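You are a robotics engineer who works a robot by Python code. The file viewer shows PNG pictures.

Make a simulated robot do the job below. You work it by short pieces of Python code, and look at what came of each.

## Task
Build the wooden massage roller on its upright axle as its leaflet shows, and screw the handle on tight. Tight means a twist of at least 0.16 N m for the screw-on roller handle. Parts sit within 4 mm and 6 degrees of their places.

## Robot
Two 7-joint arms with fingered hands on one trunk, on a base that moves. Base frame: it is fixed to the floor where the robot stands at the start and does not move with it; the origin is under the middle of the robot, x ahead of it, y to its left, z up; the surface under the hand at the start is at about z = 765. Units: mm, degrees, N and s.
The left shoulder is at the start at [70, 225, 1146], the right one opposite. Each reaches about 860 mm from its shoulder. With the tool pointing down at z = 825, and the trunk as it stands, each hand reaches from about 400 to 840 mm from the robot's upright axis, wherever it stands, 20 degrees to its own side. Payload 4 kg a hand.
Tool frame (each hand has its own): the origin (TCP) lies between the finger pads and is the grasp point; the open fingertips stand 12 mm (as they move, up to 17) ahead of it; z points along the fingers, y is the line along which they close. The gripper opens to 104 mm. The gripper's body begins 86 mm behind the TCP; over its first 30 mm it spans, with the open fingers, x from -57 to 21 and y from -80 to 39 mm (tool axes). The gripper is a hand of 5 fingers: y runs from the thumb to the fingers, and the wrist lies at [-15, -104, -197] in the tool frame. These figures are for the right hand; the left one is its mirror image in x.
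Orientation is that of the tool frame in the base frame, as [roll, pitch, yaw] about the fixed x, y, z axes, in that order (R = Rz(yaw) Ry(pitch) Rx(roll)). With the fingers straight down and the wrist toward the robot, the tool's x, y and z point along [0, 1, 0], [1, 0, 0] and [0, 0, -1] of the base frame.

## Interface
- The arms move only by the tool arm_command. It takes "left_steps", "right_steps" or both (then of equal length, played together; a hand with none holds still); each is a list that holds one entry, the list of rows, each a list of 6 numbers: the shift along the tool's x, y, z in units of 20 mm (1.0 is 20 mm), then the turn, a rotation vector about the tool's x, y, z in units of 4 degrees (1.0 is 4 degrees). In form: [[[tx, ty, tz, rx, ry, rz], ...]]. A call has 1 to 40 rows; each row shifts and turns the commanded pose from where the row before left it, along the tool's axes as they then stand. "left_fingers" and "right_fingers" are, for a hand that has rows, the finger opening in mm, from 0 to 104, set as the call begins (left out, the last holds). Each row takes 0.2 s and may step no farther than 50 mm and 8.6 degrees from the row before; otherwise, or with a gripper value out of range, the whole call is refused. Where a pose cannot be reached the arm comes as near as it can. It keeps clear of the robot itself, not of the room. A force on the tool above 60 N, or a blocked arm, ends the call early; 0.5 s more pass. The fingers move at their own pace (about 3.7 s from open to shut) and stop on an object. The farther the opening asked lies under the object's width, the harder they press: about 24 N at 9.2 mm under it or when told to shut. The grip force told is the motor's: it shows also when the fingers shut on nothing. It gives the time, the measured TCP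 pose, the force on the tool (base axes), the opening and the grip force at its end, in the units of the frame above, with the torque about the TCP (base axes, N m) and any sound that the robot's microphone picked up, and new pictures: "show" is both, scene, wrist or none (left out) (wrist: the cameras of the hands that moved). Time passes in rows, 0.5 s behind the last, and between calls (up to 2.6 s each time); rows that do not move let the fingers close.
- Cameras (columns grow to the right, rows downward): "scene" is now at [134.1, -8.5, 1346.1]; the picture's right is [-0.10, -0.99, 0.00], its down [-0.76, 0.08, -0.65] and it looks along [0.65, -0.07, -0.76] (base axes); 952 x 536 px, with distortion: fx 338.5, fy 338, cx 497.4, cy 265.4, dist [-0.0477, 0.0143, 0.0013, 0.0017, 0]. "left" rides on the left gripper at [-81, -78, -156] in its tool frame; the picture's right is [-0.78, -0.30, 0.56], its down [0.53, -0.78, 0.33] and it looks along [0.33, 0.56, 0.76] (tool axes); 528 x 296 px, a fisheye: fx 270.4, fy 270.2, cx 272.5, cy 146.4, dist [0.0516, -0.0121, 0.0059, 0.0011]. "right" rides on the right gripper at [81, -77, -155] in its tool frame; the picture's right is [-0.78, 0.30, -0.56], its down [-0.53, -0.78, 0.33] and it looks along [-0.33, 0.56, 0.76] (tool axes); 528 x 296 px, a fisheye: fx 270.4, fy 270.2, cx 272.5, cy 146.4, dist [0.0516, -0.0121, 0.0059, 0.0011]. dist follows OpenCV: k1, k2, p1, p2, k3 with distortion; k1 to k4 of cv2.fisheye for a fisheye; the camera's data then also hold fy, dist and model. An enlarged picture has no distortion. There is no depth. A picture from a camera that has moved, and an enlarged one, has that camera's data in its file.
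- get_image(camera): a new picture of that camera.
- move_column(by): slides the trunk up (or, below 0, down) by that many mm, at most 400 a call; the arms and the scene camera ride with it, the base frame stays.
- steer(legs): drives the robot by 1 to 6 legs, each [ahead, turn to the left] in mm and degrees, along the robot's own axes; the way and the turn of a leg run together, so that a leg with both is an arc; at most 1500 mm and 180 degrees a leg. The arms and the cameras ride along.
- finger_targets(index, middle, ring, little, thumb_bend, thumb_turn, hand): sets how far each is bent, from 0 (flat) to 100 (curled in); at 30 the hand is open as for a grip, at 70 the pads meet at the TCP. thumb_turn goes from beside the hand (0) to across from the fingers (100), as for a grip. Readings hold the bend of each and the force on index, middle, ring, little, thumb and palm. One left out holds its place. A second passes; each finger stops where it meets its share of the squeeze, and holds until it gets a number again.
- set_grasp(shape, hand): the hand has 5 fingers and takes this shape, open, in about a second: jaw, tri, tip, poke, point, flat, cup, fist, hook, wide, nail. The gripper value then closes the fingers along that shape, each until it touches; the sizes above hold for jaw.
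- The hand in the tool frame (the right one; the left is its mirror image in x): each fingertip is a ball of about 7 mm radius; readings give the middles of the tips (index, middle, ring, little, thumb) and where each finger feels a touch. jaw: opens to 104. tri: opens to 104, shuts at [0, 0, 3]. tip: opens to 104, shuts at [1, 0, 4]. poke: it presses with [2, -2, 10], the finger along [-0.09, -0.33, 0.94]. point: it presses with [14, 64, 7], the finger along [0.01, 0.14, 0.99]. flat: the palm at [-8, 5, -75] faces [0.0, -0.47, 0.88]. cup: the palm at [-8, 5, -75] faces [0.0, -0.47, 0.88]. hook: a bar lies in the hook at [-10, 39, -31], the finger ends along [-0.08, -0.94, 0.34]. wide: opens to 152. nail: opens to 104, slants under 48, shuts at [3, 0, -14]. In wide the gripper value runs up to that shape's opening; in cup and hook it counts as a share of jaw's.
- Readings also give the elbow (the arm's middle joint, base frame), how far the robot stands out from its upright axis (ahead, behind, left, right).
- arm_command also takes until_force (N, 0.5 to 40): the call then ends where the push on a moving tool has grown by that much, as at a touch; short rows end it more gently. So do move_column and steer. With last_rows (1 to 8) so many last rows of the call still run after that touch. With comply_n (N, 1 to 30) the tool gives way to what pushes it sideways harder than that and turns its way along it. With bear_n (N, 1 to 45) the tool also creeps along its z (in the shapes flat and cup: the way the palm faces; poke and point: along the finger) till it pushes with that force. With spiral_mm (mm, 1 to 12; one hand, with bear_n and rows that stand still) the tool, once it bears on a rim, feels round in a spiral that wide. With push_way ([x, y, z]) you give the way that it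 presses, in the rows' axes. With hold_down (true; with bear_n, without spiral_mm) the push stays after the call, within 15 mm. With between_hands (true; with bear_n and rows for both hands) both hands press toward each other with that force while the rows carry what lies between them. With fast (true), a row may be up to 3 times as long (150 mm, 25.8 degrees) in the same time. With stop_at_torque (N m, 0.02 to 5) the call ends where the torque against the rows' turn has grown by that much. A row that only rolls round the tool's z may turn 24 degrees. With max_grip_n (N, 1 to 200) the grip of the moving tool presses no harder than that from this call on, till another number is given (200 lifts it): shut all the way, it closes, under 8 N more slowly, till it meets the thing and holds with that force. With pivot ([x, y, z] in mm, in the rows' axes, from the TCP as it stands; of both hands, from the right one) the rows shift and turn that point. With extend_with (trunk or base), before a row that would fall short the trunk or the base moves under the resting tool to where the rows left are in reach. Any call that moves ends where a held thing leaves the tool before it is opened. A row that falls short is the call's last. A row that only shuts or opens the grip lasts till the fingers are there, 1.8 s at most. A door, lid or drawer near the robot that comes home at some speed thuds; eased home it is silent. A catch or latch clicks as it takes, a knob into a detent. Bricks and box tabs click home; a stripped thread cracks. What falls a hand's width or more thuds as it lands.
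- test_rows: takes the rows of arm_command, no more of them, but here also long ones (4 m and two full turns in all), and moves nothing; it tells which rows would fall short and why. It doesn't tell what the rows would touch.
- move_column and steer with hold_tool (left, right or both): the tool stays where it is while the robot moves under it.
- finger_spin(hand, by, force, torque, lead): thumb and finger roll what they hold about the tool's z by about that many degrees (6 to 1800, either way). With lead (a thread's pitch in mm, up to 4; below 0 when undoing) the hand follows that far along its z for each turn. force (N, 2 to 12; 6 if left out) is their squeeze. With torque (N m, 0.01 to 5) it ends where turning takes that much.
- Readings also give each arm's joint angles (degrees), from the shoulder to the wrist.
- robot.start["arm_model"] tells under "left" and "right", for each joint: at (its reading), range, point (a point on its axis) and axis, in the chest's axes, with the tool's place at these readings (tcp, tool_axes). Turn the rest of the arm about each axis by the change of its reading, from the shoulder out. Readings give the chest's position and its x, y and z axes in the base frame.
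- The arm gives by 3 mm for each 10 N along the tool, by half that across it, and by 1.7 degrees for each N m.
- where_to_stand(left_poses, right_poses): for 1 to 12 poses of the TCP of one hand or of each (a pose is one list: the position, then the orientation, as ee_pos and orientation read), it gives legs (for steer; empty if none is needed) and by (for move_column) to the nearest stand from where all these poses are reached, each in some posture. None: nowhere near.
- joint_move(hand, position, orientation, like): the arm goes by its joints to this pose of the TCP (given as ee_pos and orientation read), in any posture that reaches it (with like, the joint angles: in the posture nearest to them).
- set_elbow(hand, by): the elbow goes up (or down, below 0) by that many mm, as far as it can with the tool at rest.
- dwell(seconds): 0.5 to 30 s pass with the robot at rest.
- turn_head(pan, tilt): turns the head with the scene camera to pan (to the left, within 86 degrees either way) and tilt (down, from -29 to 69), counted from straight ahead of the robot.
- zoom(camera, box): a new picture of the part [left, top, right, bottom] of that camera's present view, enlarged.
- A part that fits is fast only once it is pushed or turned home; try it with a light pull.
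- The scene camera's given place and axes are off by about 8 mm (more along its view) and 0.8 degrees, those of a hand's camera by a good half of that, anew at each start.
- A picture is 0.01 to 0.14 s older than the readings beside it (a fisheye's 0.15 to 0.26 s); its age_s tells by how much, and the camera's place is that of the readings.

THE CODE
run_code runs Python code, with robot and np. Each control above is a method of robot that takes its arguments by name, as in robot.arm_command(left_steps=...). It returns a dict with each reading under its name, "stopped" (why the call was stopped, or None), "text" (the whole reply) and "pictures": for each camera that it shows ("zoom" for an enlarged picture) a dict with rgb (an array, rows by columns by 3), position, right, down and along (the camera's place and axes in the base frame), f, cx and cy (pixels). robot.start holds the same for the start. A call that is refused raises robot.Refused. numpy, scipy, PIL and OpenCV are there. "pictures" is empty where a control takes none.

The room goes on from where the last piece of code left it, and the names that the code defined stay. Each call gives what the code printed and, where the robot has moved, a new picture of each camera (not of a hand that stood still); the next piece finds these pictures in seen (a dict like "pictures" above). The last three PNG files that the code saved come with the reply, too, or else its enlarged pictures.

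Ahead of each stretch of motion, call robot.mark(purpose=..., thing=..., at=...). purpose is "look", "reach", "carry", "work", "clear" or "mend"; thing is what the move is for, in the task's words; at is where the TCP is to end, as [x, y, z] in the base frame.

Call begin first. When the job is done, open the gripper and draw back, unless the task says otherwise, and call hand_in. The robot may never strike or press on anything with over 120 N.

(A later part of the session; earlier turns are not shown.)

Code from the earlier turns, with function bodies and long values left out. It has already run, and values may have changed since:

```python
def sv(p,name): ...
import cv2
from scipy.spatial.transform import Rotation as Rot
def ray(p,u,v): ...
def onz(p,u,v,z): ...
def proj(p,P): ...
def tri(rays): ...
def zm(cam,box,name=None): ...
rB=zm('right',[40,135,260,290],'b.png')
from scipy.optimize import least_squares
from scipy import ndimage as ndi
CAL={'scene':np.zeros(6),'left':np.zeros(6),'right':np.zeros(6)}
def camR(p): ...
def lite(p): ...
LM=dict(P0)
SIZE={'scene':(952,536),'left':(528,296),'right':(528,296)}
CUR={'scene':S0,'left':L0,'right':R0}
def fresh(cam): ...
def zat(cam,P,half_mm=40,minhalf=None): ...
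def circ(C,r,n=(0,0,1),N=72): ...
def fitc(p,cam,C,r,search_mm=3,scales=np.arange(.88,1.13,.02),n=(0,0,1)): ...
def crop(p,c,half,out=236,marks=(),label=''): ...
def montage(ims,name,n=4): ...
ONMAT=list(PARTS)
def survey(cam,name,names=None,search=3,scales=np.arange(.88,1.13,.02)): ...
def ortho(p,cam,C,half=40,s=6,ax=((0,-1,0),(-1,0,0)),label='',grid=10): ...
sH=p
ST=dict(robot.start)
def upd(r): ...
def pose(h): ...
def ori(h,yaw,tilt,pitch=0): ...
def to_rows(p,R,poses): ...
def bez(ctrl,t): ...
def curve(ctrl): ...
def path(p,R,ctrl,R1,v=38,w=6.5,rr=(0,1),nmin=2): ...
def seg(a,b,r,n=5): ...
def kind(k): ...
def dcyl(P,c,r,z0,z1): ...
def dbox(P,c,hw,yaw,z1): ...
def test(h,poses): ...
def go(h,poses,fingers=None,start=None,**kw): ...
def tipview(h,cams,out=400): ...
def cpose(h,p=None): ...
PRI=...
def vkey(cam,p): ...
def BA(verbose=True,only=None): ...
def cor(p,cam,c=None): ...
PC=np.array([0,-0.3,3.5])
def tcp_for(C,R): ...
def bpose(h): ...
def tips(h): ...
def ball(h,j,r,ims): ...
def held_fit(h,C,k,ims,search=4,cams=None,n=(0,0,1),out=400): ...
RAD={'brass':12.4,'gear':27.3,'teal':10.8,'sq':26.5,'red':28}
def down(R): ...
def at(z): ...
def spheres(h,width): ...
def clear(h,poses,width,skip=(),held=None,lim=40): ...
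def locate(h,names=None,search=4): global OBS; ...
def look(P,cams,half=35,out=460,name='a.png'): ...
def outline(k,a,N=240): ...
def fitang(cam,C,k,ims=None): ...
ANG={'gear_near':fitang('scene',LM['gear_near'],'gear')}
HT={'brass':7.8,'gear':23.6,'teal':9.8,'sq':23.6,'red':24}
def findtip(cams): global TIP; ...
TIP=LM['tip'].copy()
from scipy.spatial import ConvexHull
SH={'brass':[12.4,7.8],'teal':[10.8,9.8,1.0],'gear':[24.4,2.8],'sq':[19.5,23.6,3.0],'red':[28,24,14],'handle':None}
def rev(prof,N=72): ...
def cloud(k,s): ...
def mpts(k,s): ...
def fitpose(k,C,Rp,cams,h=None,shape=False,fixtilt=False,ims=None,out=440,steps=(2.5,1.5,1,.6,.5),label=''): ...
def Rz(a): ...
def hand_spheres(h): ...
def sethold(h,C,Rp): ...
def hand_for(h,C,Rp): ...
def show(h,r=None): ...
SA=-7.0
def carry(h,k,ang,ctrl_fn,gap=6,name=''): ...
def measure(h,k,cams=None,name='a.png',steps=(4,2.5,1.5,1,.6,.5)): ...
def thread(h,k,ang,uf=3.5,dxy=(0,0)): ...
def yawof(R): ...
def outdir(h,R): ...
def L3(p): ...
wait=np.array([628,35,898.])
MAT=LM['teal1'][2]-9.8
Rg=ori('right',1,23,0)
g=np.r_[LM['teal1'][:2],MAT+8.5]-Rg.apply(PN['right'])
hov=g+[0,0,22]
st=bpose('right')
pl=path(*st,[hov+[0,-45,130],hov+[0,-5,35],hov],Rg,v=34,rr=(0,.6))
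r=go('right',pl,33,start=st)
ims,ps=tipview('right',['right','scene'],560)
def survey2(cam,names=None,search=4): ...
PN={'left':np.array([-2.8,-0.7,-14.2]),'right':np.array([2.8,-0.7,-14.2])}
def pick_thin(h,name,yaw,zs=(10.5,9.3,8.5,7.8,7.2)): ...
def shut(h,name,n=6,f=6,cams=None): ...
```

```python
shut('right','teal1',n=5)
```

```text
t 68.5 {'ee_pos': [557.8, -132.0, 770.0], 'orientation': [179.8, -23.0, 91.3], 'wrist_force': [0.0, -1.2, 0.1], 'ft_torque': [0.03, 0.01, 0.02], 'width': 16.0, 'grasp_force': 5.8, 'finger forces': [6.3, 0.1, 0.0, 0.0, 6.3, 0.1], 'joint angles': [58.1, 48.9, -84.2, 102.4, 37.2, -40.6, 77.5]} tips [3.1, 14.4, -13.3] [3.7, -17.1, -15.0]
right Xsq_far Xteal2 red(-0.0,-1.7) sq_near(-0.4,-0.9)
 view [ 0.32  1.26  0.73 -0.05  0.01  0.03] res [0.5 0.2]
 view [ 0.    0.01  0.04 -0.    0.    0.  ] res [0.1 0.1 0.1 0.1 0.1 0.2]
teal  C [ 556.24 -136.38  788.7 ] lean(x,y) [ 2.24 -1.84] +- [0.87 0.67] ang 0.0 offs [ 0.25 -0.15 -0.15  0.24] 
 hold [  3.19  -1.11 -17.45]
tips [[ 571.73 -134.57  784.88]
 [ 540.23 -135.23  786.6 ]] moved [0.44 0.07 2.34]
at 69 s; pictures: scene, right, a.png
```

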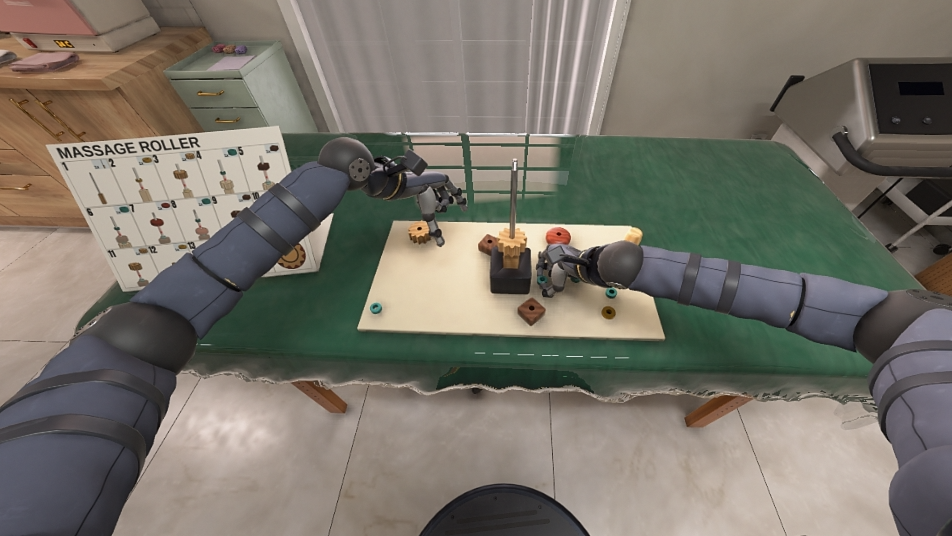

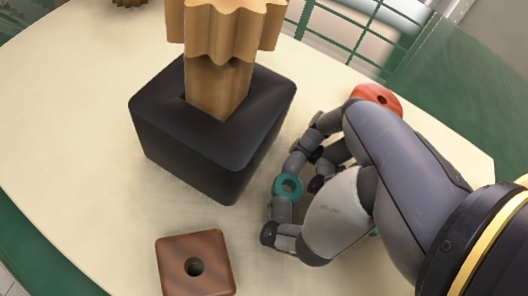

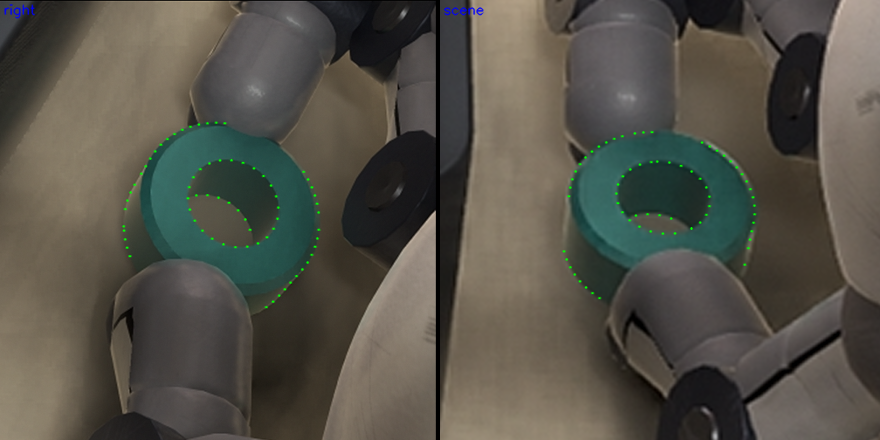

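```python
findtip(['scene'])
r=carry('right','teal',19,lambda s,e:[s+[0,-3,70],e+[-8,-80,20],e+[0,0,22]],name='teal spacer')
Ch,Rh=measure('right','teal',cams=('right','scene'))
```

```text
tip scene [-0.18 -0.13] 7.3
 tip [[ 573.92  -73.5  1063.16]]
13 {'axle': 6, 'stand': 14, 'grip': 40, 'stack': 29, 'sq_near': 26} every row is in reach
t 71.6 {'ee_pos': [574.4, -71.3, 1061.5], 'orientation': [177.6, -21.2, 111.0], 'wrist_force': [0.8, 0.3, 0.3], 'ft_torque': [-0.01, -0.01, 0.01], 'width': 15.9, 'grasp_force': 5.8, 'finger forces': [6.6, 0.1, 0.0, 0.0, 6.7, 0.0], 'joint angles': [90.8, 42.6, -75.3, 100.6, 82.9, -62.2, 46.4]} tips [3.1, 14.4, -13.3] [3.7, -17.1, -15.0]
right sq_far(0.4,-0.9) Xred teal0(-0.3,-0.3) Xgear_far
 view [-0.2   0.4   0.31 -0.05  0.01  0.04] res [0.9 0.8]
 view [ 0.02  0.02 -0.01  0.    0.    0.  ] res [0.3 0.1 0.1 0.2 0.1 0.1 0.1 0.2]
teal  C [ 574.67  -76.05 1077.63] lean(x,y) [-0.08  0.16] +- [0.64 0.68] ang 19.1 offs [ 0.25 -0.37  0.02  0.47] 
 hold [  2.78  -0.86 -16.88]
 top-TIP [ 0.75 -2.55 14.47] bottom-TIP [ 0.76 -2.57  4.67]
at 72 s; pictures: scene, right, a.png
```

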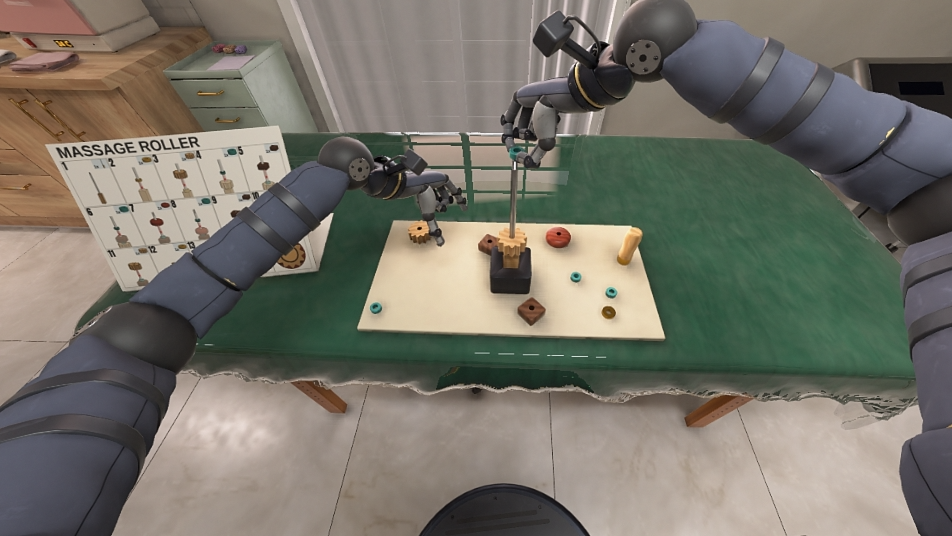

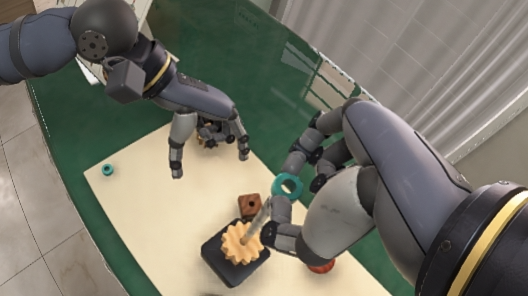

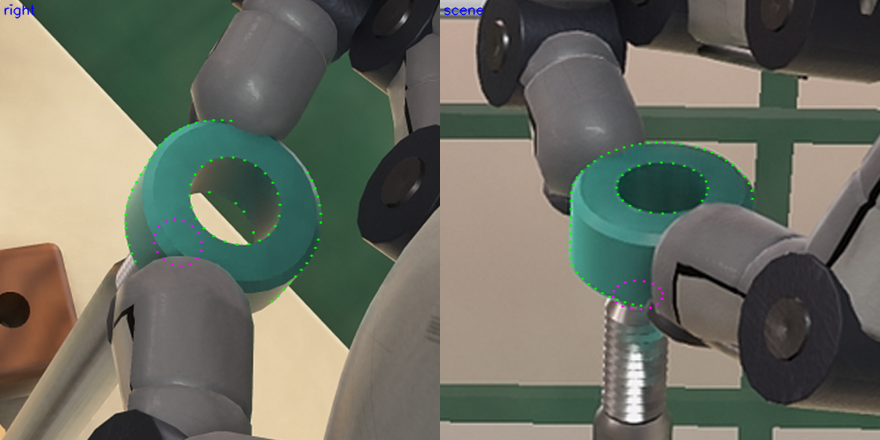

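```python
def axview(cams,name='b.png',half=22):
    ims=[]
    for cam in cams:
        pp=zat(cam,TIP-[0,0,6],30); q=cor(pp,cam); c=proj(q,TIP-[0,0,6])[0]; pxmm=q['f']/((TIP-q['position'])@q['along'])
        s=np.cross(TIP-q['position'],[0,0,1]); s/=np.linalg.norm(s)
        e=[TIP+sg*4.9*s-[0,0,z] for sg in(-1,1) for z in np.arange(20,120,2)]+[TIP+sg*3.95*s-[0,0,z] for sg in(-1,1) for z in np.arange(2,17,2)]
        ims.append(crop(pp,c,half*pxmm,600,marks=[proj(q,e),proj(q,circ(TIP,3.05,N=24))],label=cam))
    montage(ims,name)
axview(('right','scene')); print(lite(CUR['scene']),TIP)
```

```text
{'position': array([ 134. ,   -8.4, 1345.8]), 'right': array([-0.1 , -0.99,  0.  ]), 'down': array([-0.76,  0.08, -0.65]), 'along': array([ 0.65, -0.07, -0.76]), 'f': 338.5, 'cx': 497.4, 'cy': 265.4, 'fy': 338.0, 'dist': array([-0.05,  0.01,  0.  ,  0.  ,  0.  ]), 'model': 'radial', 'age_s': 0.045} [ 573.92  -73.5  1063.16]
at 72 s; pictures: b.png
```

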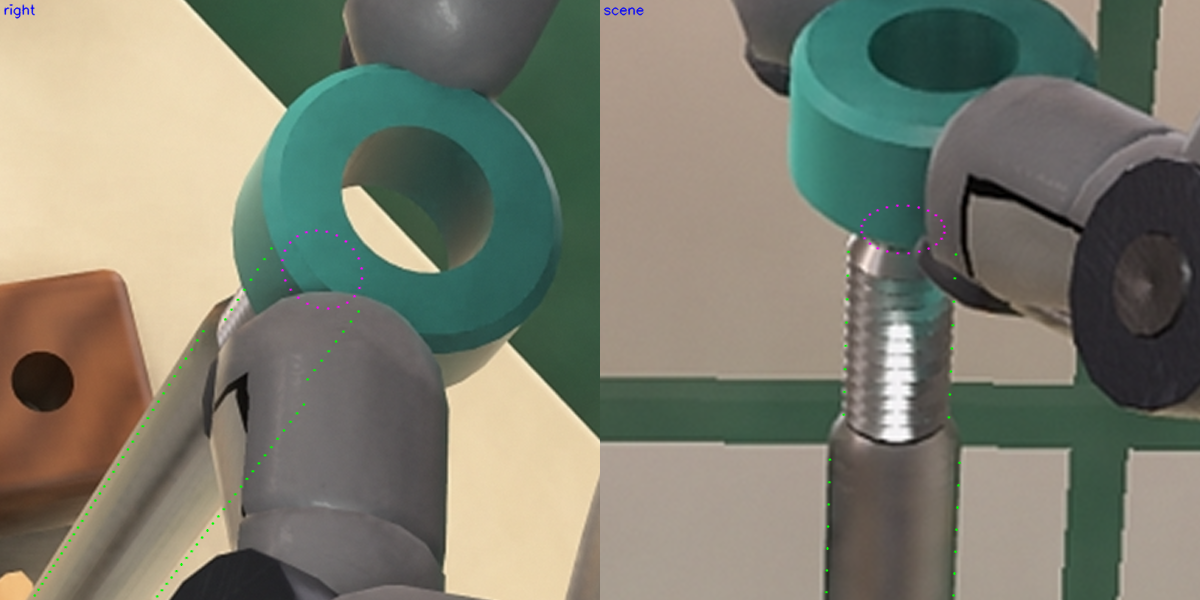

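```python
r,c=thread('right','teal',None,uf=3.0,dxy=(0,0.2))
```

```text
{'axle': 1, 'grip': 29, 'stack': -5} every row is in reach
STOPPED: stopped in row 21 (right hand): the force on the tool changed by as much as was asked; the commanded pose now lies on the row's line, as far along as the tool got
t 80.1 {'ee_pos': [572.2, -65.7, 897.8], 'orientation': [177.7, -21.1, 111.0], 'wrist_force': [-0.5, -0.3, 0.5], 'ft_torque': [0.0, -0.01, 0.01], 'width': 15.6, 'grasp_force': 6.7, 'finger forces': [7.2, 0.0, 0.0, 0.1, 8.2, 0.0], 'joint angles': [74.1, 43.0, -81.9, 101.4, 66.2, -47.0, 48.9]} tips [3.1, 14.4, -13.3] [2.3, -17.4, -15.6]
right sq_far(-1.0,-0.3) Xred teal0(-1.4,-0.0) gear_far(-1.2,-0.1)
 view [ 0.58  0.15  0.32 -0.01  0.07  0.04] res [0.6 0.6 0.4]
part top [574.   -71.2  914.05] seat 911.3 rows 23
at 80 s; pictures: scene, right, a.png
```

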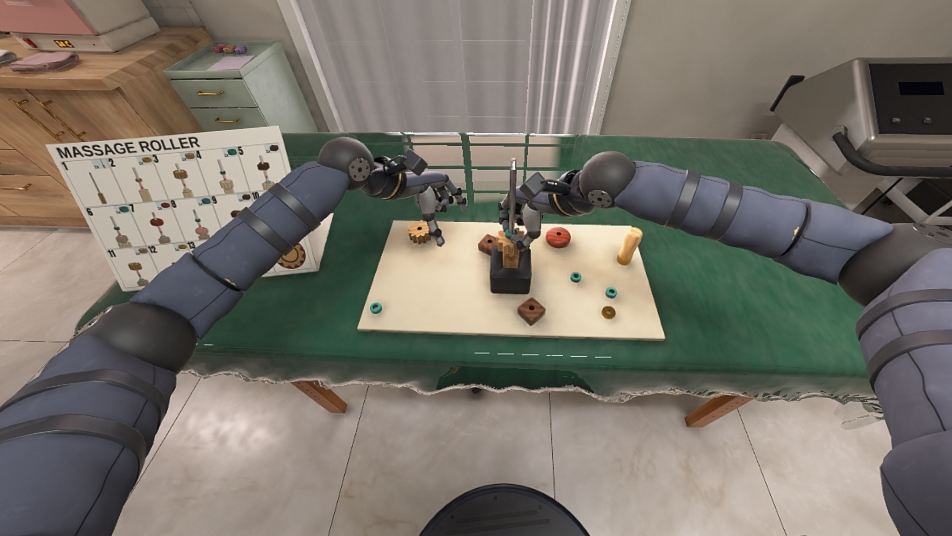

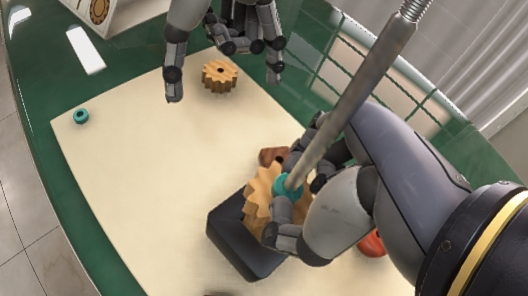

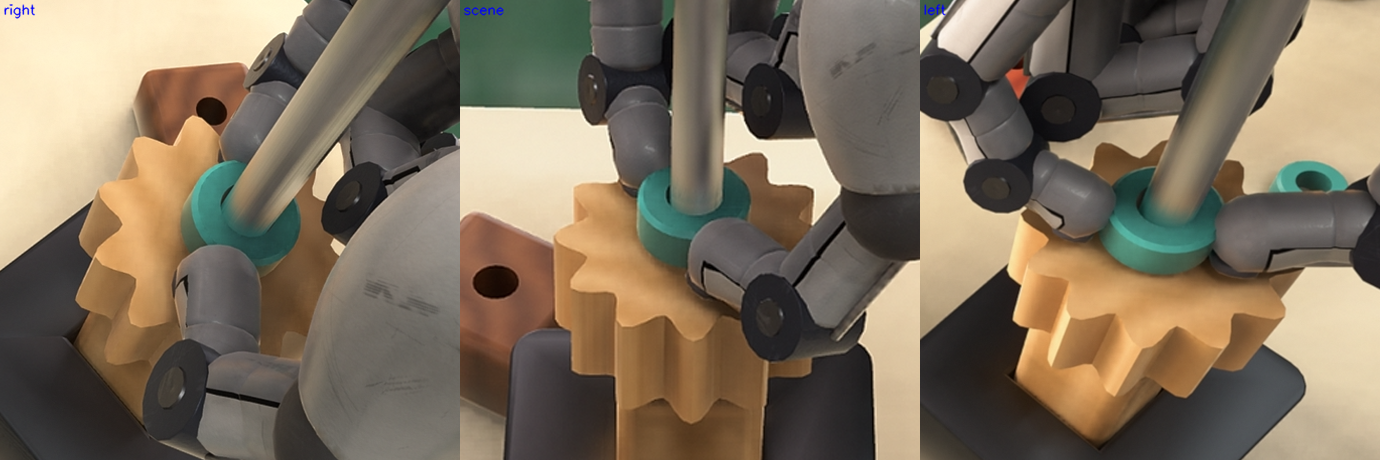

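```python
locate('scene');locate('left'); MAT=LM['teal2'][2]-9.8; print(MAT,LM['htop'])
q=cor(sH,'scene'); print(onz(q,435,366,MAT),[onz(q,*u,MAT) for u in((388,360),(481,378),(432,399))])
HB=onz(q,435,366,MAT)
ims=[];HV=[]
for cam,pp in(('scene',zat('scene',HB+[0,0,48],70)),('left',zat('left',HB+[0,0,48],70)),('right',rB)):
    q=cor(pp,cam); c=proj(q,HB+[0,0,48])[0]; hw=np.linalg.norm(proj(q,circ(HB+[0,0,48],62,HB+[0,0,48]-q['position'],12))-c,axis=1).mean(); HV.append((cam,pp,c,hw))
    ims.append(crop(pp,c,hw,520,marks=[proj(q,circ(HB,14.5,N=30)),proj(q,circ(HB+[0,0,18],14.5,N=30)),proj(q,circ(HB+[0,0,92],14,N=30))]))
montage(ims,'a.png')
```

```text
view [ 0.01  0.02 -0.02 -0.   -0.   -0.  ] res [0.2 0.  0.1 0.2 0.1 0.  0.  0.2]
left sq_far(1.0,0.8) teal2(0.9,0.5) Xred sq_near(0.8,0.6) Xteal3 Xgear_far Xbrass_near
 view [-0.69 -0.56  0.1   0.03 -0.04  0.01] res [0.5 0.3 0.1]
776.5114909944399 [ 594.86 -323.54  868.55]
[ 595.31 -325.7   776.51] [array([ 599.52, -311.23,  776.51]), array([ 588.68, -338.88,  776.51]), array([ 581.84, -320.01,  776.51])]
at 80 s; pictures: a.png
```

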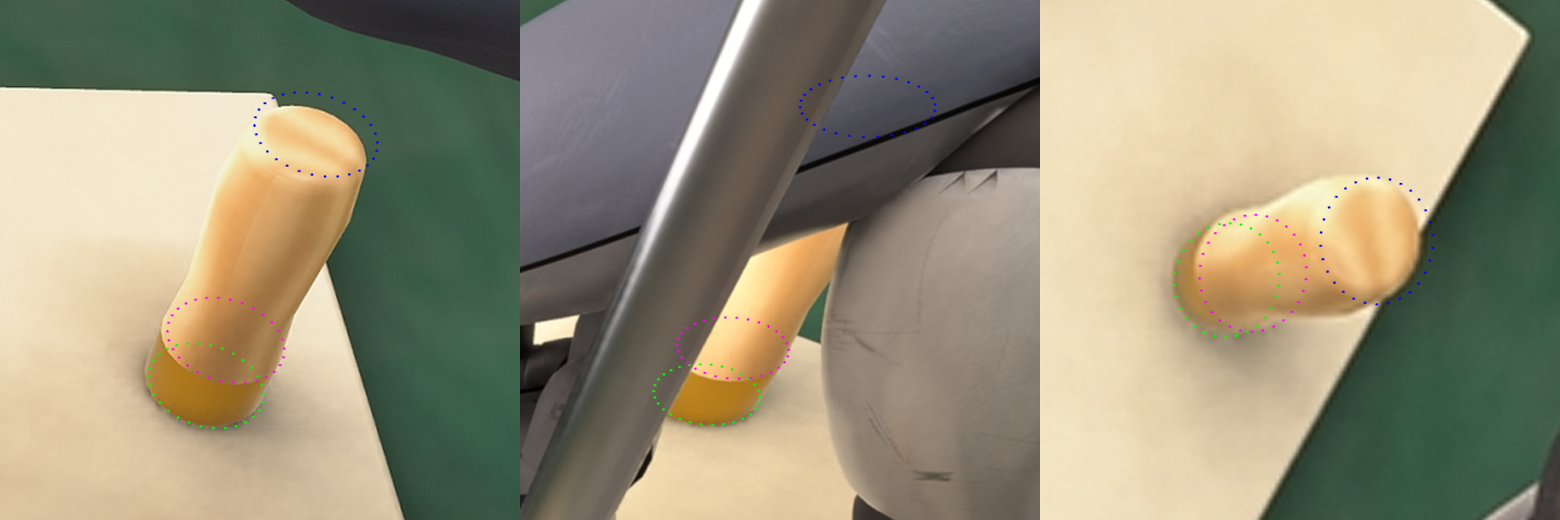

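```python
PRI+=[('htop',0,595,.5),('htop',1,-325,.5)]; LM['htop']=np.array([595,-325,866.])
for yaw in(-20,-10,0,10,20):
    Rg=ori('right',yaw,23,0); g=np.r_[LM['teal2'][:2],MAT+8.5]-Rg.apply(PN['right'])
    print(yaw,clear('right',[(g,Rg)],34),test('right',[(g,Rg)]))
ims=[];c_,R_=fitpose('sq',LM['sq_far'],Rz(ANG['sq_far']),('scene','left'),fixtilt=True,ims=ims);montage(ims,'a.png')
ANG['sq_far']=R_.as_euler('xyz',degrees=True)[2]
Rg=ori('left',ANG['sq_far'],23,-0.6); g=LM['sq_far']-[0,0,9]-Rg.apply(PC); print(clear('left',[(g,Rg)],52),test('left',[(g,Rg)]))
```

```text
-20 {'handle': 29, 'teal2': 4, 'red': 39, 'teal3': 16} every row is in reach
-10 {'handle': 21, 'teal2': 4, 'red': 32, 'teal3': 21, 'brass_near': 37} every row is in reach
0 {'handle': 18, 'teal2': 4, 'red': 28, 'teal3': 29, 'brass_near': 34} every row is in reach
10 {'handle': 19, 'teal2': 4, 'red': 26, 'teal3': 25, 'brass_near': 30} every row is in reach
20 {'handle': 17, 'teal2': 4, 'red': 26, 'teal3': 19, 'brass_near': 29} every row is in reach
sq  C [661.6  -37.81 801.45] lean(x,y) [ 0. -0.] +- [0.01 0.01] ang -38.3 offs [ 0.14  0.15 -0.2   0.01] 
{'stand': 18, 'other': 39, 'sq_far': -3} every row is in reach
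at 80 s; pictures: scene, a.png
```

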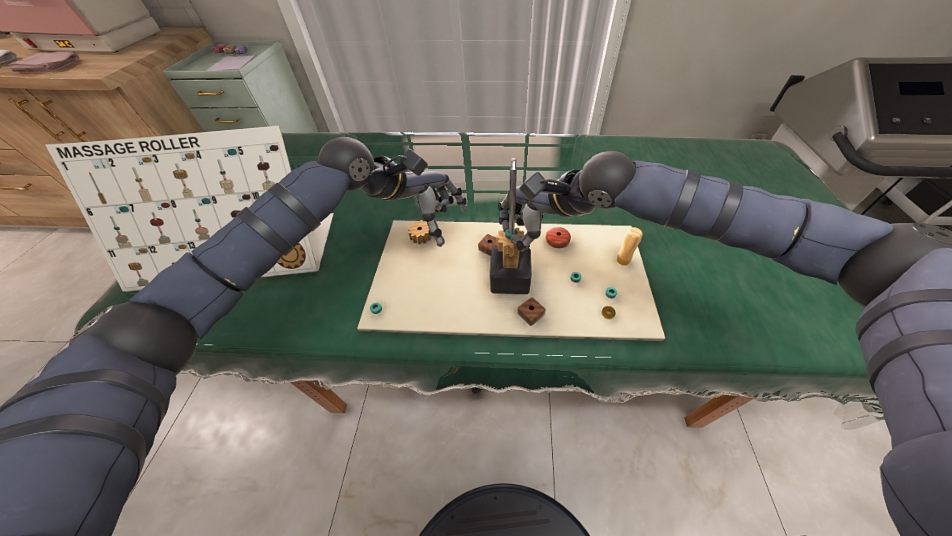

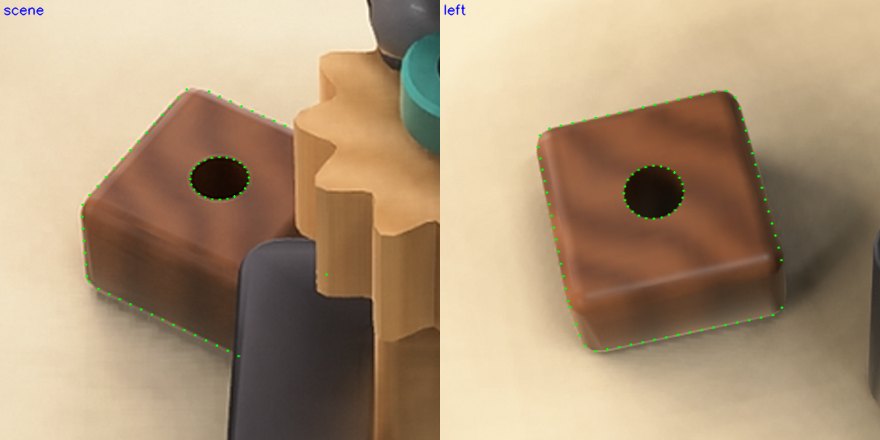

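```python
def release(h,w,n,thing,to,up=0.6):
    st=bpose(h); robot.mark(purpose='clear',thing=thing,at=L3(to))
    s2=(st[0]+[0,0,up],st[1]); r=go(h,[s2]*n,w,start=st); show(h,r); return s2
st=bpose('right'); o=outdir('right',st[1])
Rg=ori('right',10,23,0); g=np.r_[LM['teal2'][:2],MAT+8.5]-Rg.apply(PN['right']); hov=g+[0,0,22]
st=release('right',33,2,'teal spacer',st[0]+o*40+[0,0,10])
pl=path(*st,[st[0]+o*18+[0,0,14],np.r_[hov[:2]+[8,10],st[0][2]+12],hov],Rg,v=30,rr=(.2,.9))
print(len(pl),clear('right',pl,33),clear('right',pl[2:],33),test('right',pl))
robot.mark(purpose='reach',thing='teal spacer',at=L3(g))
r=go('right',pl,start=st); show('right',r); STACKTOP=911.3
locate('left'); st=bpose('left')
Rg=ori('left',ANG['sq_far'],23,-0.6); g=LM['sq_far']-[0,0,9]-Rg.apply(PC+[0,1.5,0])
pl=path(*st,[g+[0,0,60],g],Rg,v=24,rr=(0,.7)); c=clear('left',pl,60,skip=['sq_far']); print(len(pl),c,clear('left',pl,80),test('left',pl)); assert min(c.values())>8
robot.mark(purpose='reach',thing='dark square block',at=L3(g))
r=go('left',pl,52,start=st); show('left',r)
locate('left'); locate('scene'); findtip(['scene']); T=tips('left'); print(T,T.mean(0)-LM['sq_far'])
ims,ps=tipview('left',['left'],440); fitpose('teal',np.r_[TIP[:2],911.3],Rz(0),('scene',),fixtilt=True,ims=ims); montage(ims,'b.png')
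```

```text
t 81.8 {'ee_pos': [572.2, -65.6, 897.9], 'orientation': [177.7, -21.1, 111.0], 'wrist_force': [0.1, -0.7, 0.6], 'ft_torque': [-0.02, 0.0, -0.01], 'width': 35.2, 'grasp_force': 0.0, 'finger forces': [0.1, 0.1, 0.0, 0.1, 0.5, 0.0], 'joint angles': [74.1, 43.0, -81.9, 101.3, 66.2, -47.0, 48.9]} tips [2.4, 24.1, -14.1] [2.1, -26.3, -14.9]
10 {'axle': 10, 'grip': 38, 'handle': 19, 'stack': 5, 'teal2': 15, 'red': 33, 'teal3': 33, 'brass_near': 38} {'axle': 39, 'handle': 19, 'stack': 25, 'teal2': 15, 'red': 33, 'teal3': 33, 'brass_near': 38} every row is in reach
t 84.2 {'ee_pos': [557.8, -203.2, 791.2], 'orientation': [179.8, -23.3, 100.2], 'wrist_force': [-0.2, -0.2, 0.8], 'ft_torque': [-0.01, -0.02, -0.01], 'width': 33.8, 'grasp_force': 0.0, 'finger forces': [0.0, 0.0, 0.0, 0.0, 0.0, 0.0], 'joint angles': [61.1, 58.4, -83.6, 98.8, 66.3, -31.7, 43.5]} tips [2.4, 24.1, -14.1] [2.1, -24.1, -15.2]
left sq_far(1.0,0.8) teal2(0.8,0.6) red(0.9,0.7) sq_near(0.8,0.6) Xteal3 Xgear_far Xbrass_near
 view [-0.71 -0.57  0.05  0.03 -0.04  0.  ] res [0.5 0.2 0.1 0.1]
9 {'stand': 18} {'stand': 22, 'sq_far': 10} every row is in reach
t 86.3 {'ee_pos': [663.3, -35.9, 793.8], 'orientation': [179.4, 23.2, 51.4], 'wrist_force': [0.0, -0.1, -0.2], 'ft_torque': [-0.01, 0.02, 0.02], 'width': 52.3, 'grasp_force': 0.1, 'finger forces': [0.0, 0.1, 0.0, 0.1, 0.1, 0.1], 'joint angles': [61.5, 7.3, -59.6, 45.4, 81.0, -52.9, -9.7]} tips [-0.2, 33.0, 3.7] [0.5, -33.5, 3.3]
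left sq_far(-0.1,-0.1) Xteal2 red(-1.1,1.1) Xteal3
 view [ 0.09 -0.29 -2.17  0.03  0.03  0.03] res [0.3 0.6]
 view [ 0.    0.    0.03  0.   -0.   -0.01] res [0.2 0.2 0.  0.2 0.2 0.1 0.  0. ]
 tip scene [-0.44 -0.2 ] 7.2
 tip [[ 574.31  -73.11 1063.16]]
[[687.48 -58.48 793.27]
 [635.79 -16.63 792.92]] [-0.55  0.49 -7.46]
teal  C [569.68 -71.95 917.15] lean(x,y) [-0.  0.] +- [0.01 0.01] ang 0.0 offs [0. 0.]
at 86 s; pictures: scene, right, left, b.png
```

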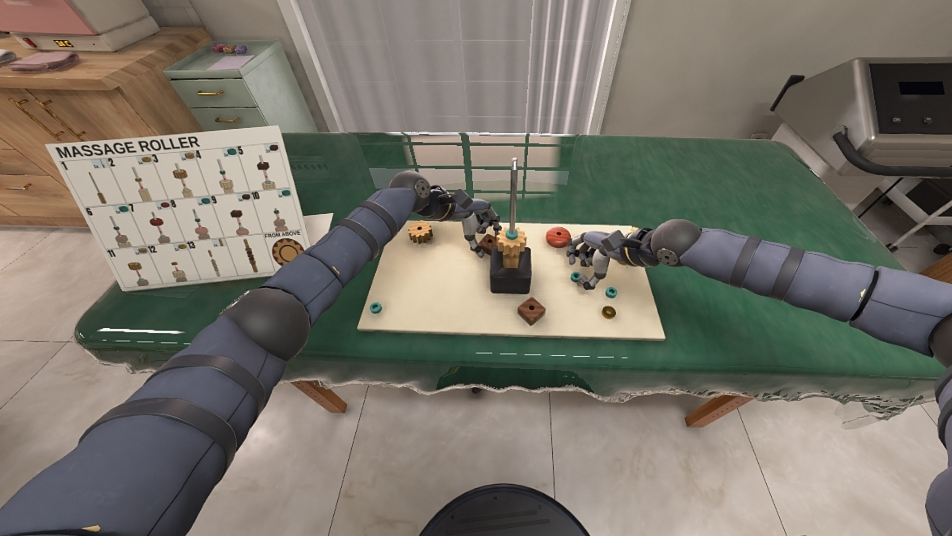

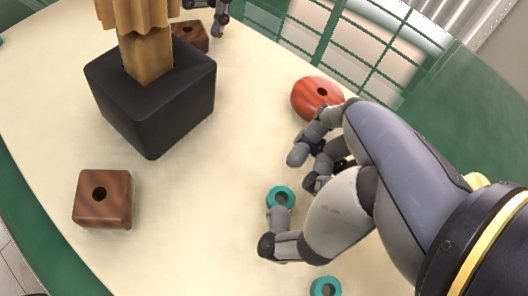

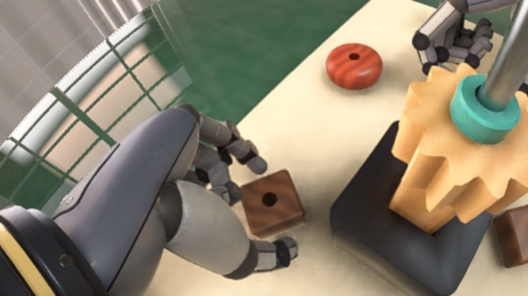

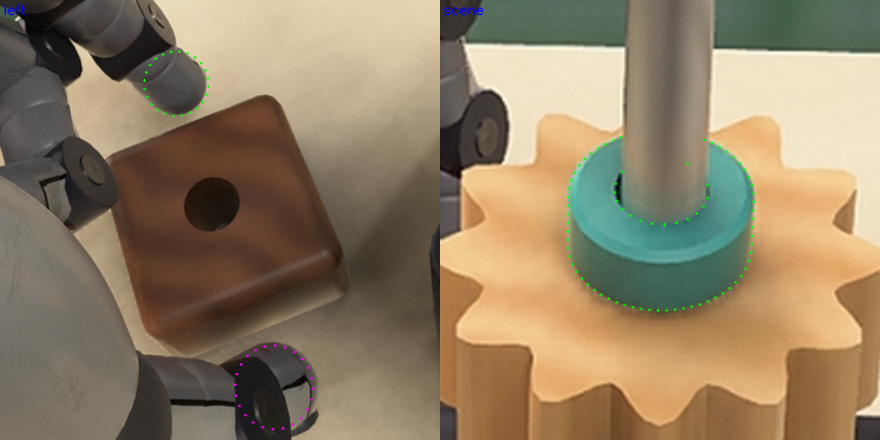

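```python
def shut(h,name,n=6,f=6,cams=None,w=0):
    k=kind(name)
    r=upd(robot.arm_command(**{h+'_steps':[[[0]*6]*n],h+'_fingers':w},max_grip_n=f)); show(h,r)
    ONMAT.remove(name); cams=cams or (h,'scene')
    for c in cams: locate(c)
    T=tips(h); ims=[]; C,Rp=fitpose(k,np.r_[T.mean(0)[:2],LM[name][2]],Rz(ANG.get(name,0)),cams,h,ims=ims); montage(ims,'a.png'); sethold(h,C,Rp); print('tips',T,'moved',C-LM[name])
shut('left','sq_far',n=3,f=8,w=32)
```

```text
t 88.0 {'ee_pos': [663.2, -36.1, 794.0], 'orientation': [179.4, 23.1, 51.4], 'wrist_force': [-0.1, -0.5, 0.8], 'ft_torque': [0.0, 0.03, -0.01], 'width': 37.1, 'grasp_force': 7.6, 'finger forces': [6.6, 0.0, 0.0, 0.1, 6.7, 0.1], 'joint angles': [61.5, 7.3, -59.6, 45.6, 80.9, -52.9, -9.5]} tips [0.2, 25.3, 3.7] [0.7, -24.3, 2.5]
left Xteal2 red(-0.4,-0.8) Xteal3
 view [ 0.32  0.63  0.09 -0.03  0.02  0.02] res [0.2]
 view [ 0.02  0.    0.04 -0.   -0.   -0.01] res [0.2 0.  0.1 0.2 0.2 0.1 0.1]
sq  C [662.29 -38.32 803.03] lean(x,y) [ 1.34 -1.05] +- [0.45 0.39] ang -37.9 offs [-0.36 -0.23  0.13  0.46] 
 hold [-4.77  0.5  -7.64]
tips [[681.89 -53.62 790.8 ]
 [643.53 -22.17 791.42]] moved [ 0.1  -0.28  2.48]
at 88 s; pictures: scene, left, a.png
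```

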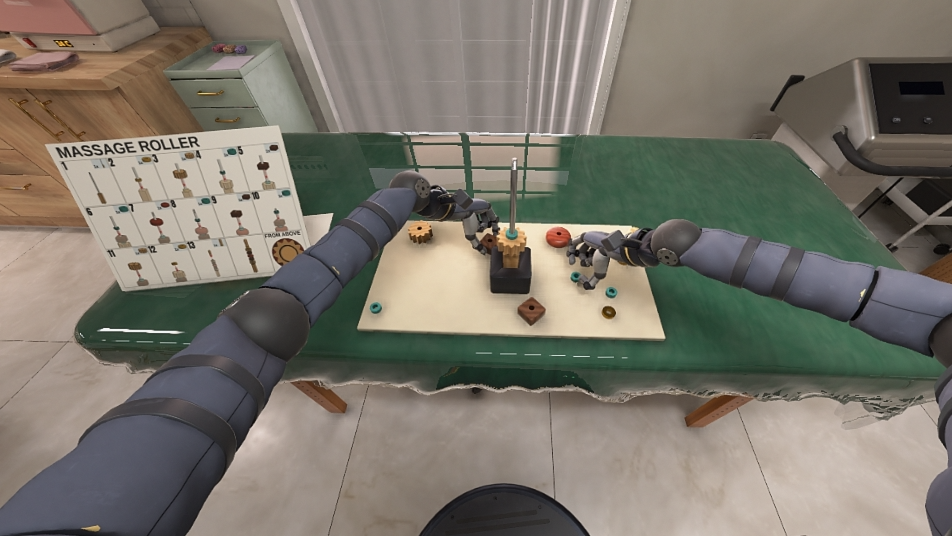

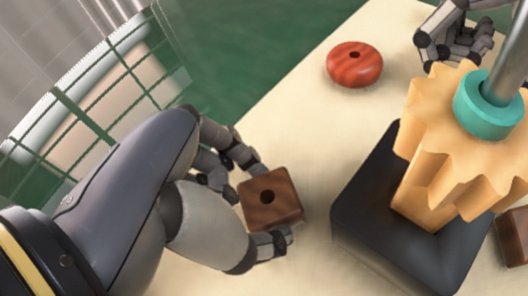

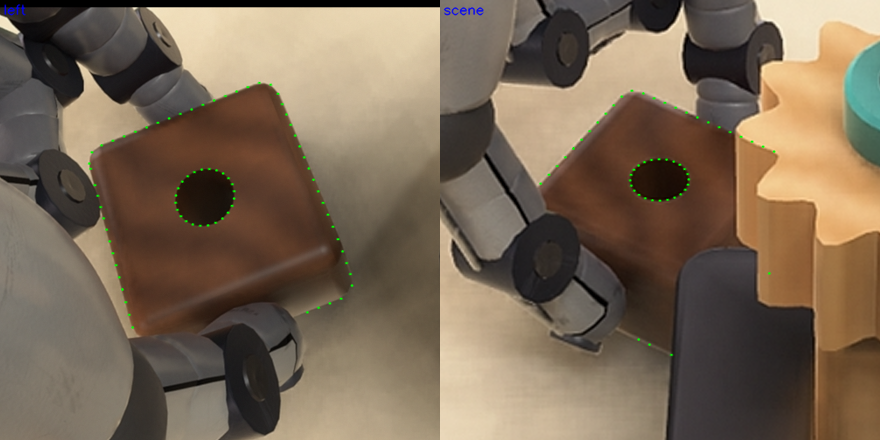

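```python
SA=-7.3
r=carry('left','sq',SA,lambda s,e:[s+[4,8,90],e+[75,70,24],e+[0,0,22]],name='dark square block')
Ch,Rh=measure('left','sq',cams=('left','scene')); axview(('left','scene'),half=40)
```

```text
14 {'axle': 6, 'stand': 18} every row is in reach
t 91.2 {'ee_pos': [571.4, -68.8, 1083.5], 'orientation': [177.6, 22.9, 81.1], 'wrist_force': [-0.3, -0.8, 0.2], 'ft_torque': [-0.03, 0.04, -0.02], 'width': 36.8, 'grasp_force': 8.3, 'finger forces': [6.8, 0.0, 0.0, 0.0, 6.7, 0.0], 'joint angles': [83.8, 16.9, -62.7, 95.9, 57.5, -81.0, 71.6]} tips [0.2, 25.3, 3.7] [0.7, -24.3, 2.5]
left teal2(-1.1,0.1) red(-0.9,0.3) teal3(-1.2,0.2) Xgear_far brass_near(-1.3,0.0)
 view [ 0.42 -0.23 -0.45 -0.    0.06 -0.05] res [0.2 0.5 0.2 0.6]
 view [ 0.    0.02  0.   -0.   -0.   -0.  ] res [0.1 0.  0.1 0.1 0.1 0.1 0.2]
sq  C [ 572.67  -71.86 1091.88] lean(x,y) [ 0.37 -0.56] +- [0.47 0.47] ang -7.0 offs [-0.59 -0.87  0.21  0.97] 
 hold [-3.72  0.72 -6.16]
 top-TIP [-1.64  1.25 28.72] bottom-TIP [-1.79  1.48  5.13]
at 91 s; pictures: scene, left, a.png, b.png
```

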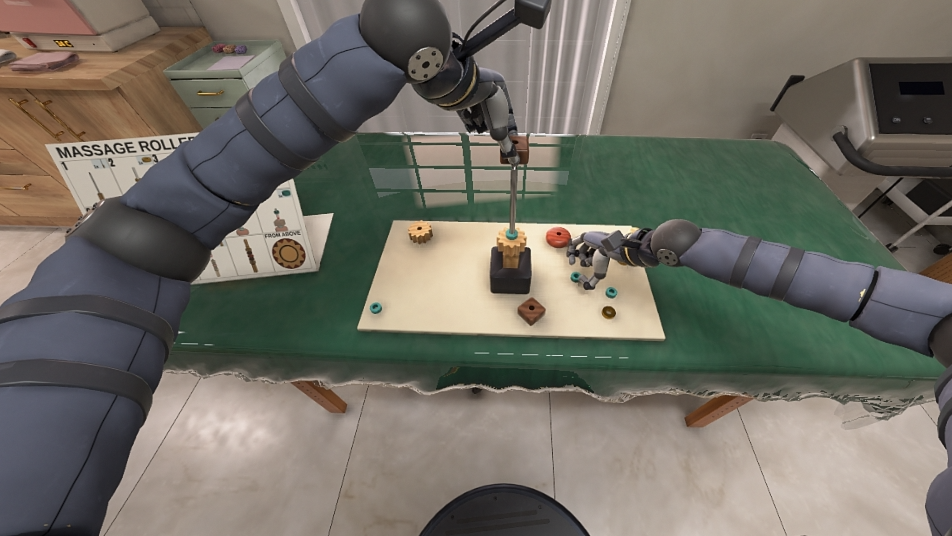

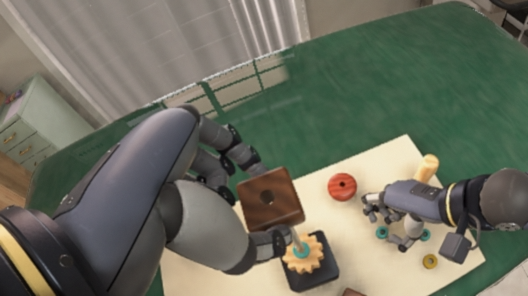

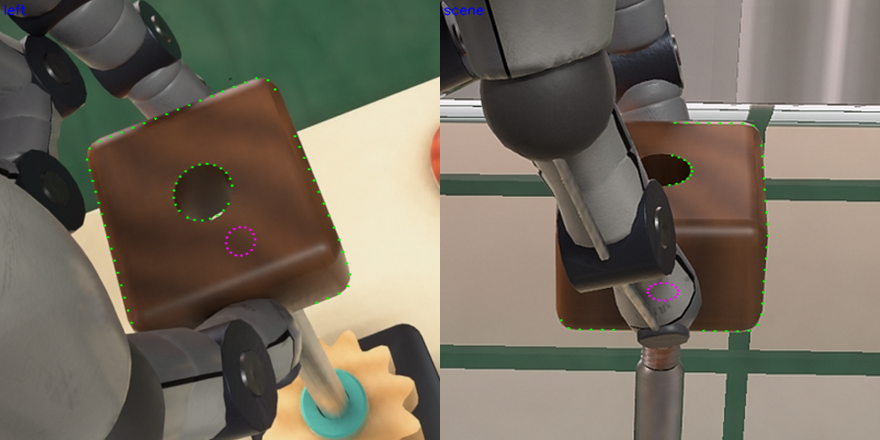

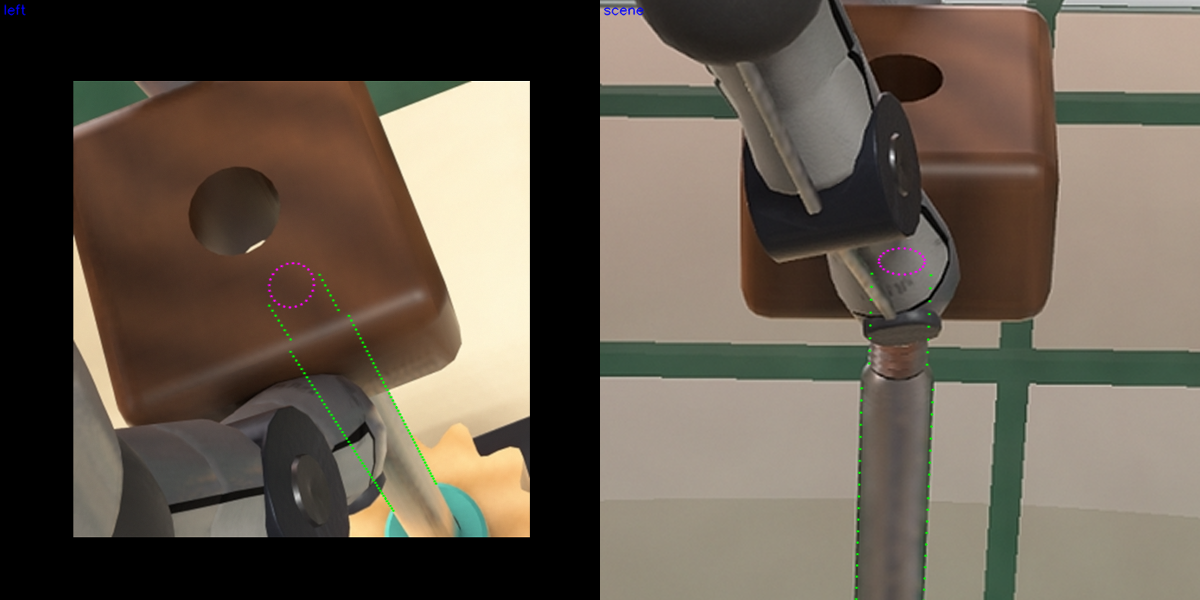

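```python
def fitpose(k,C,Rp,cams,h=None,fixtilt=False,ims=None,out=440,steps=(2.5,1.5,1,.6,.5),label=''):
    V=[]
    for cam in cams:
        pp=zat(cam,C-[0,0,HT[k]/2],max(RAD[k],HT[k]/2)+16)
        if pp is None: continue
        img=ndi.gaussian_filter(pp['rgb'].astype(float),(1,1,0)); gy,gx=[g.astype(np.float32) for g in np.gradient(img,axis=(0,1))]
        V.append((pp,cor(pp,cam),gx,gy,cam))
    nv=len(V); x=np.zeros(6+3*nv); C=np.array(C,float)
    HS=hand_spheres(h) if h else None
    L,cl=mpts(k,SH[k]); A0=np.vstack(L+([cl] if cl is not None else [])); ns=[len(l) for l in L]
    def allp(x,j): return C+x[:3]+(Rot.from_rotvec(np.radians(x[3:6]))*Rp).apply(A0)*(1+x[6+2*nv+j]/100)
    for srch in steps:
        M=[]
        for j,(pp,q,gx,gy,cam) in enumerate(V):
            A=allp(x,j); pxmm=q['f']/((C-q['position'])@q['along']); uv=proj(q,A)+x[6+2*j:8+2*j]*pxmm
            I0=[];I1=[];TT=[];o=0
            for li,n in enumerate(ns):
                i=np.arange(n)
                if li==1:
                    poly=uv[:48].astype(np.float32); i=np.array([a for a in i if cv2.pointPolygonTest(poly,tuple(map(float,uv[o+a])),True)>0.8*pxmm],int)
                I0+=list(o+i);I1+=list(o+(i+1)%n);TT+=[.5]*len(i);o+=n
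            if cl is not None:
                hv=ConvexHull(uv[o:]).vertices+o; nx=np.roll(hv,-1); ln=np.linalg.norm(uv[nx]-uv[hv],axis=1); cs=np.r_[0,np.cumsum(ln)]
                ss=np.linspace(0,cs[-1],140,endpoint=False); e=np.searchsorted(cs,ss,'right')-1
                I0+=list(hv[e]);I1+=list(nx[e]);TT+=list((ss-cs[e])/ln[e])
            I0=np.array(I0);I1=np.array(I1);TT=np.array(TT)[:,None]
            u=uv[I0]*(1-TT)+uv[I1]*TT; t=uv[I1]-uv[I0]; N=np.c_[t[:,1],-t[:,0]]; N/=np.linalg.norm(N,axis=1)[:,None]
            ok=np.ones(len(u),bool)
            if HS is not None:
                X=A[I0]*(1-TT)+A[I1]*TT-q['position']; dd=np.linalg.norm(X,axis=1); X/=dd[:,None]; S_=HS[0]-q['position']; al=X@S_.T
                d2=(S_**2).sum(1)[None]-al**2; ok=~((d2<(HS[1]+1)**2)&(al<dd[:,None]+4)).any(1)
            g=np.arange(-srch*pxmm,srch*pxmm,.25); pts=(u[:,None]+g[None,:,None]*N[:,None]).astype(np.float32)
            G=np.linalg.norm(cv2.remap(gx,pts[...,0],pts[...,1],1)*N[:,None,0,None]+cv2.remap(gy,pts[...,0],pts[...,1],1)*N[:,None,1,None],axis=2)
            b=G.argmax(1); m=G.max(1); ok&=(m>4)&(b>0)&(b<len(g)-1)
            M.append((I0[ok],I1[ok],TT[ok],N[ok],pts[np.arange(len(b)),b][ok],np.sqrt(np.minimum(m[ok],20)/20),pxmm))
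        def res(x):
            r=[]
            for j,((pp,q,_,_,_),(I0,I1,TT,N,E,w,pxmm)) in enumerate(zip(V,M)):
                if len(I0)==0: continue
                A=allp(x,j); u=proj(q,A[I0]*(1-TT)+A[I1]*TT)+x[6+2*j:8+2*j]*pxmm; e=((u-E)*N).sum(1)/pxmm; c=srch/3
                r.append(w*np.sign(e)*c*np.sqrt(np.log1p((e/c)**2))/0.4)
            r+=[x[:3]/8,x[3:5]/(0.01 if fixtilt else 10),x[5:6]/(20 if k in('gear','sq') else .1),x[6:6+2*nv]/np.repeat([.1 if v[4]=='scene' else .25 for v in V],2),x[6+2*nv:]/3]
            return np.concatenate(r)
        sol=least_squares(res,x,method='lm'); x=sol.x
    sd=np.sqrt(np.diag(np.linalg.inv(sol.jac.T@sol.jac)))
    Rn=Rot.from_rotvec(np.radians(x[3:6]))*Rp; n=Rn.apply([0,0,1]); ex=Rn.apply([1,0,0])
    print(k,label,'C',C+x[:3],'lean(x,y)',np.degrees(n[:2]),'+-',sd[3:5],'ang %.1f'%np.degrees(np.arctan2(ex[1],ex[0])),'offs',x[6:6+2*nv],'scale%',x[6+2*nv:])
    if ims is not None:
        for j,((pp,q,_,_,cam),(I0,I1,TT,N,E,w,pxmm)) in enumerate(zip(V,M)):
            A=allp(x,j); cc=C+x[:3]-[0,0,HT[k]/2]; c=proj(q,cc)[0]; hw=np.linalg.norm(proj(q,circ(cc,RAD[k]+15,cc-q['position'],12))-c,axis=1).mean()
            mk=[(proj(q,A[I0]*(1-TT)+A[I1]*TT)+x[6+2*j:8+2*j]*pxmm)[::2]] if len(I0) else []
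            s=np.cross(TIP-q['position'],[0,0,1]); s/=np.linalg.norm(s)
            e=[TIP+sg*4.9*s-[0,0,z] for sg in(-1,1) for z in np.arange(20,80,4)]
            ims.append(crop(pp,c,hw,out,marks=mk+[proj(q,np.vstack([circ(TIP,3.05,N=16),e]))],label=cam))
    return C+x[:3],Rn
Ch,Rh=measure('left','sq',cams=('left','scene'))
```

```text
left teal2(0.1,0.1) red(0.2,0.0) teal3(-0.0,0.1) Xgear_far brass_near(-0.1,-0.0)
 view [ 0.4  -0.24 -0.42  0.    0.06 -0.05] res [0.2 0.5 0.3 0.6]
 view [ 0.    0.02  0.02 -0.   -0.   -0.  ] res [0.1 0.1 0.1 0.2 0.1 0.1 0.2]
sq  C [ 574.72  -72.16 1089.78] lean(x,y) [ 0.79 -0.36] +- [0.47 0.58] ang -7.8 offs [-0.43  0.04  0.07  0.02] scale% [3.24 1.53]
 hold [-2.89  2.66 -4.15]
 top-TIP [ 0.41  0.96 26.62] bottom-TIP [0.08 1.11 3.02]
at 91 s; pictures: a.png
```

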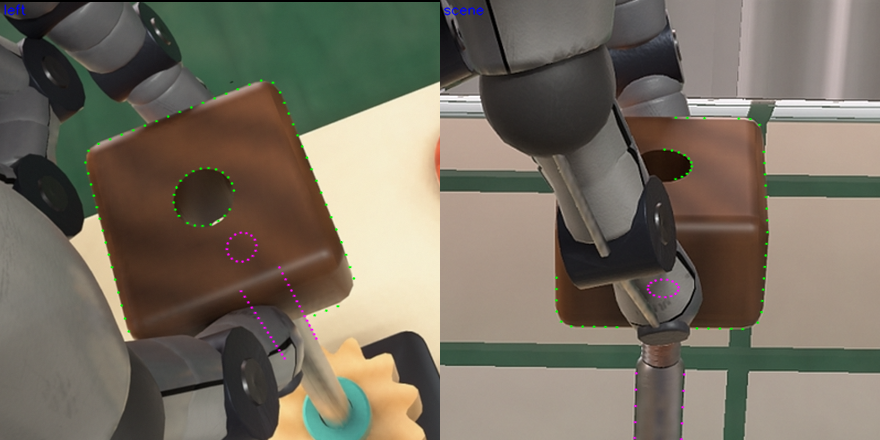

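```python
sethold('left',Ch+[-1.3,0,0.9],Rh)
r,c=thread('left','sq',SA,uf=3.5,dxy=(0.3,0))
```

```text
hold [-3.43  1.41 -4.96]
{'axle': 11, 'stack': 2} every row is in reach
STOPPED: stopped in row 23 (left hand): the force on the tool changed by as much as was asked; the commanded pose now lies on the row's line, as far along as the tool got
t 100.0 {'ee_pos': [572.7, -70.5, 929.2], 'orientation': [176.6, 23.5, 81.4], 'wrist_force': [-0.1, 0.2, -0.3], 'ft_torque': [-0.01, 0.0, -0.01], 'width': 36.4, 'grasp_force': 8.1, 'finger forces': [6.7, 0.0, 0.1, 0.0, 7.0, 0.0], 'joint angles': [68.6, 20.1, -71.9, 98.8, 41.6, -67.6, 76.3]} tips [0.2, 25.3, 3.7] [0.7, -24.3, 2.5]
left teal2(0.0,0.0) red(-0.2,-0.1) teal3(-0.0,-0.2) Xgear_far brass_near(0.1,-0.1)
 view [0.08 0.09 0.14 0.01 0.01 0.04] res [0.5 0.5 0.5 0.3]
part top [574.31 -73.59 934.51] seat 934.9 rows 23
at 100 s; pictures: scene, left, a.png
```

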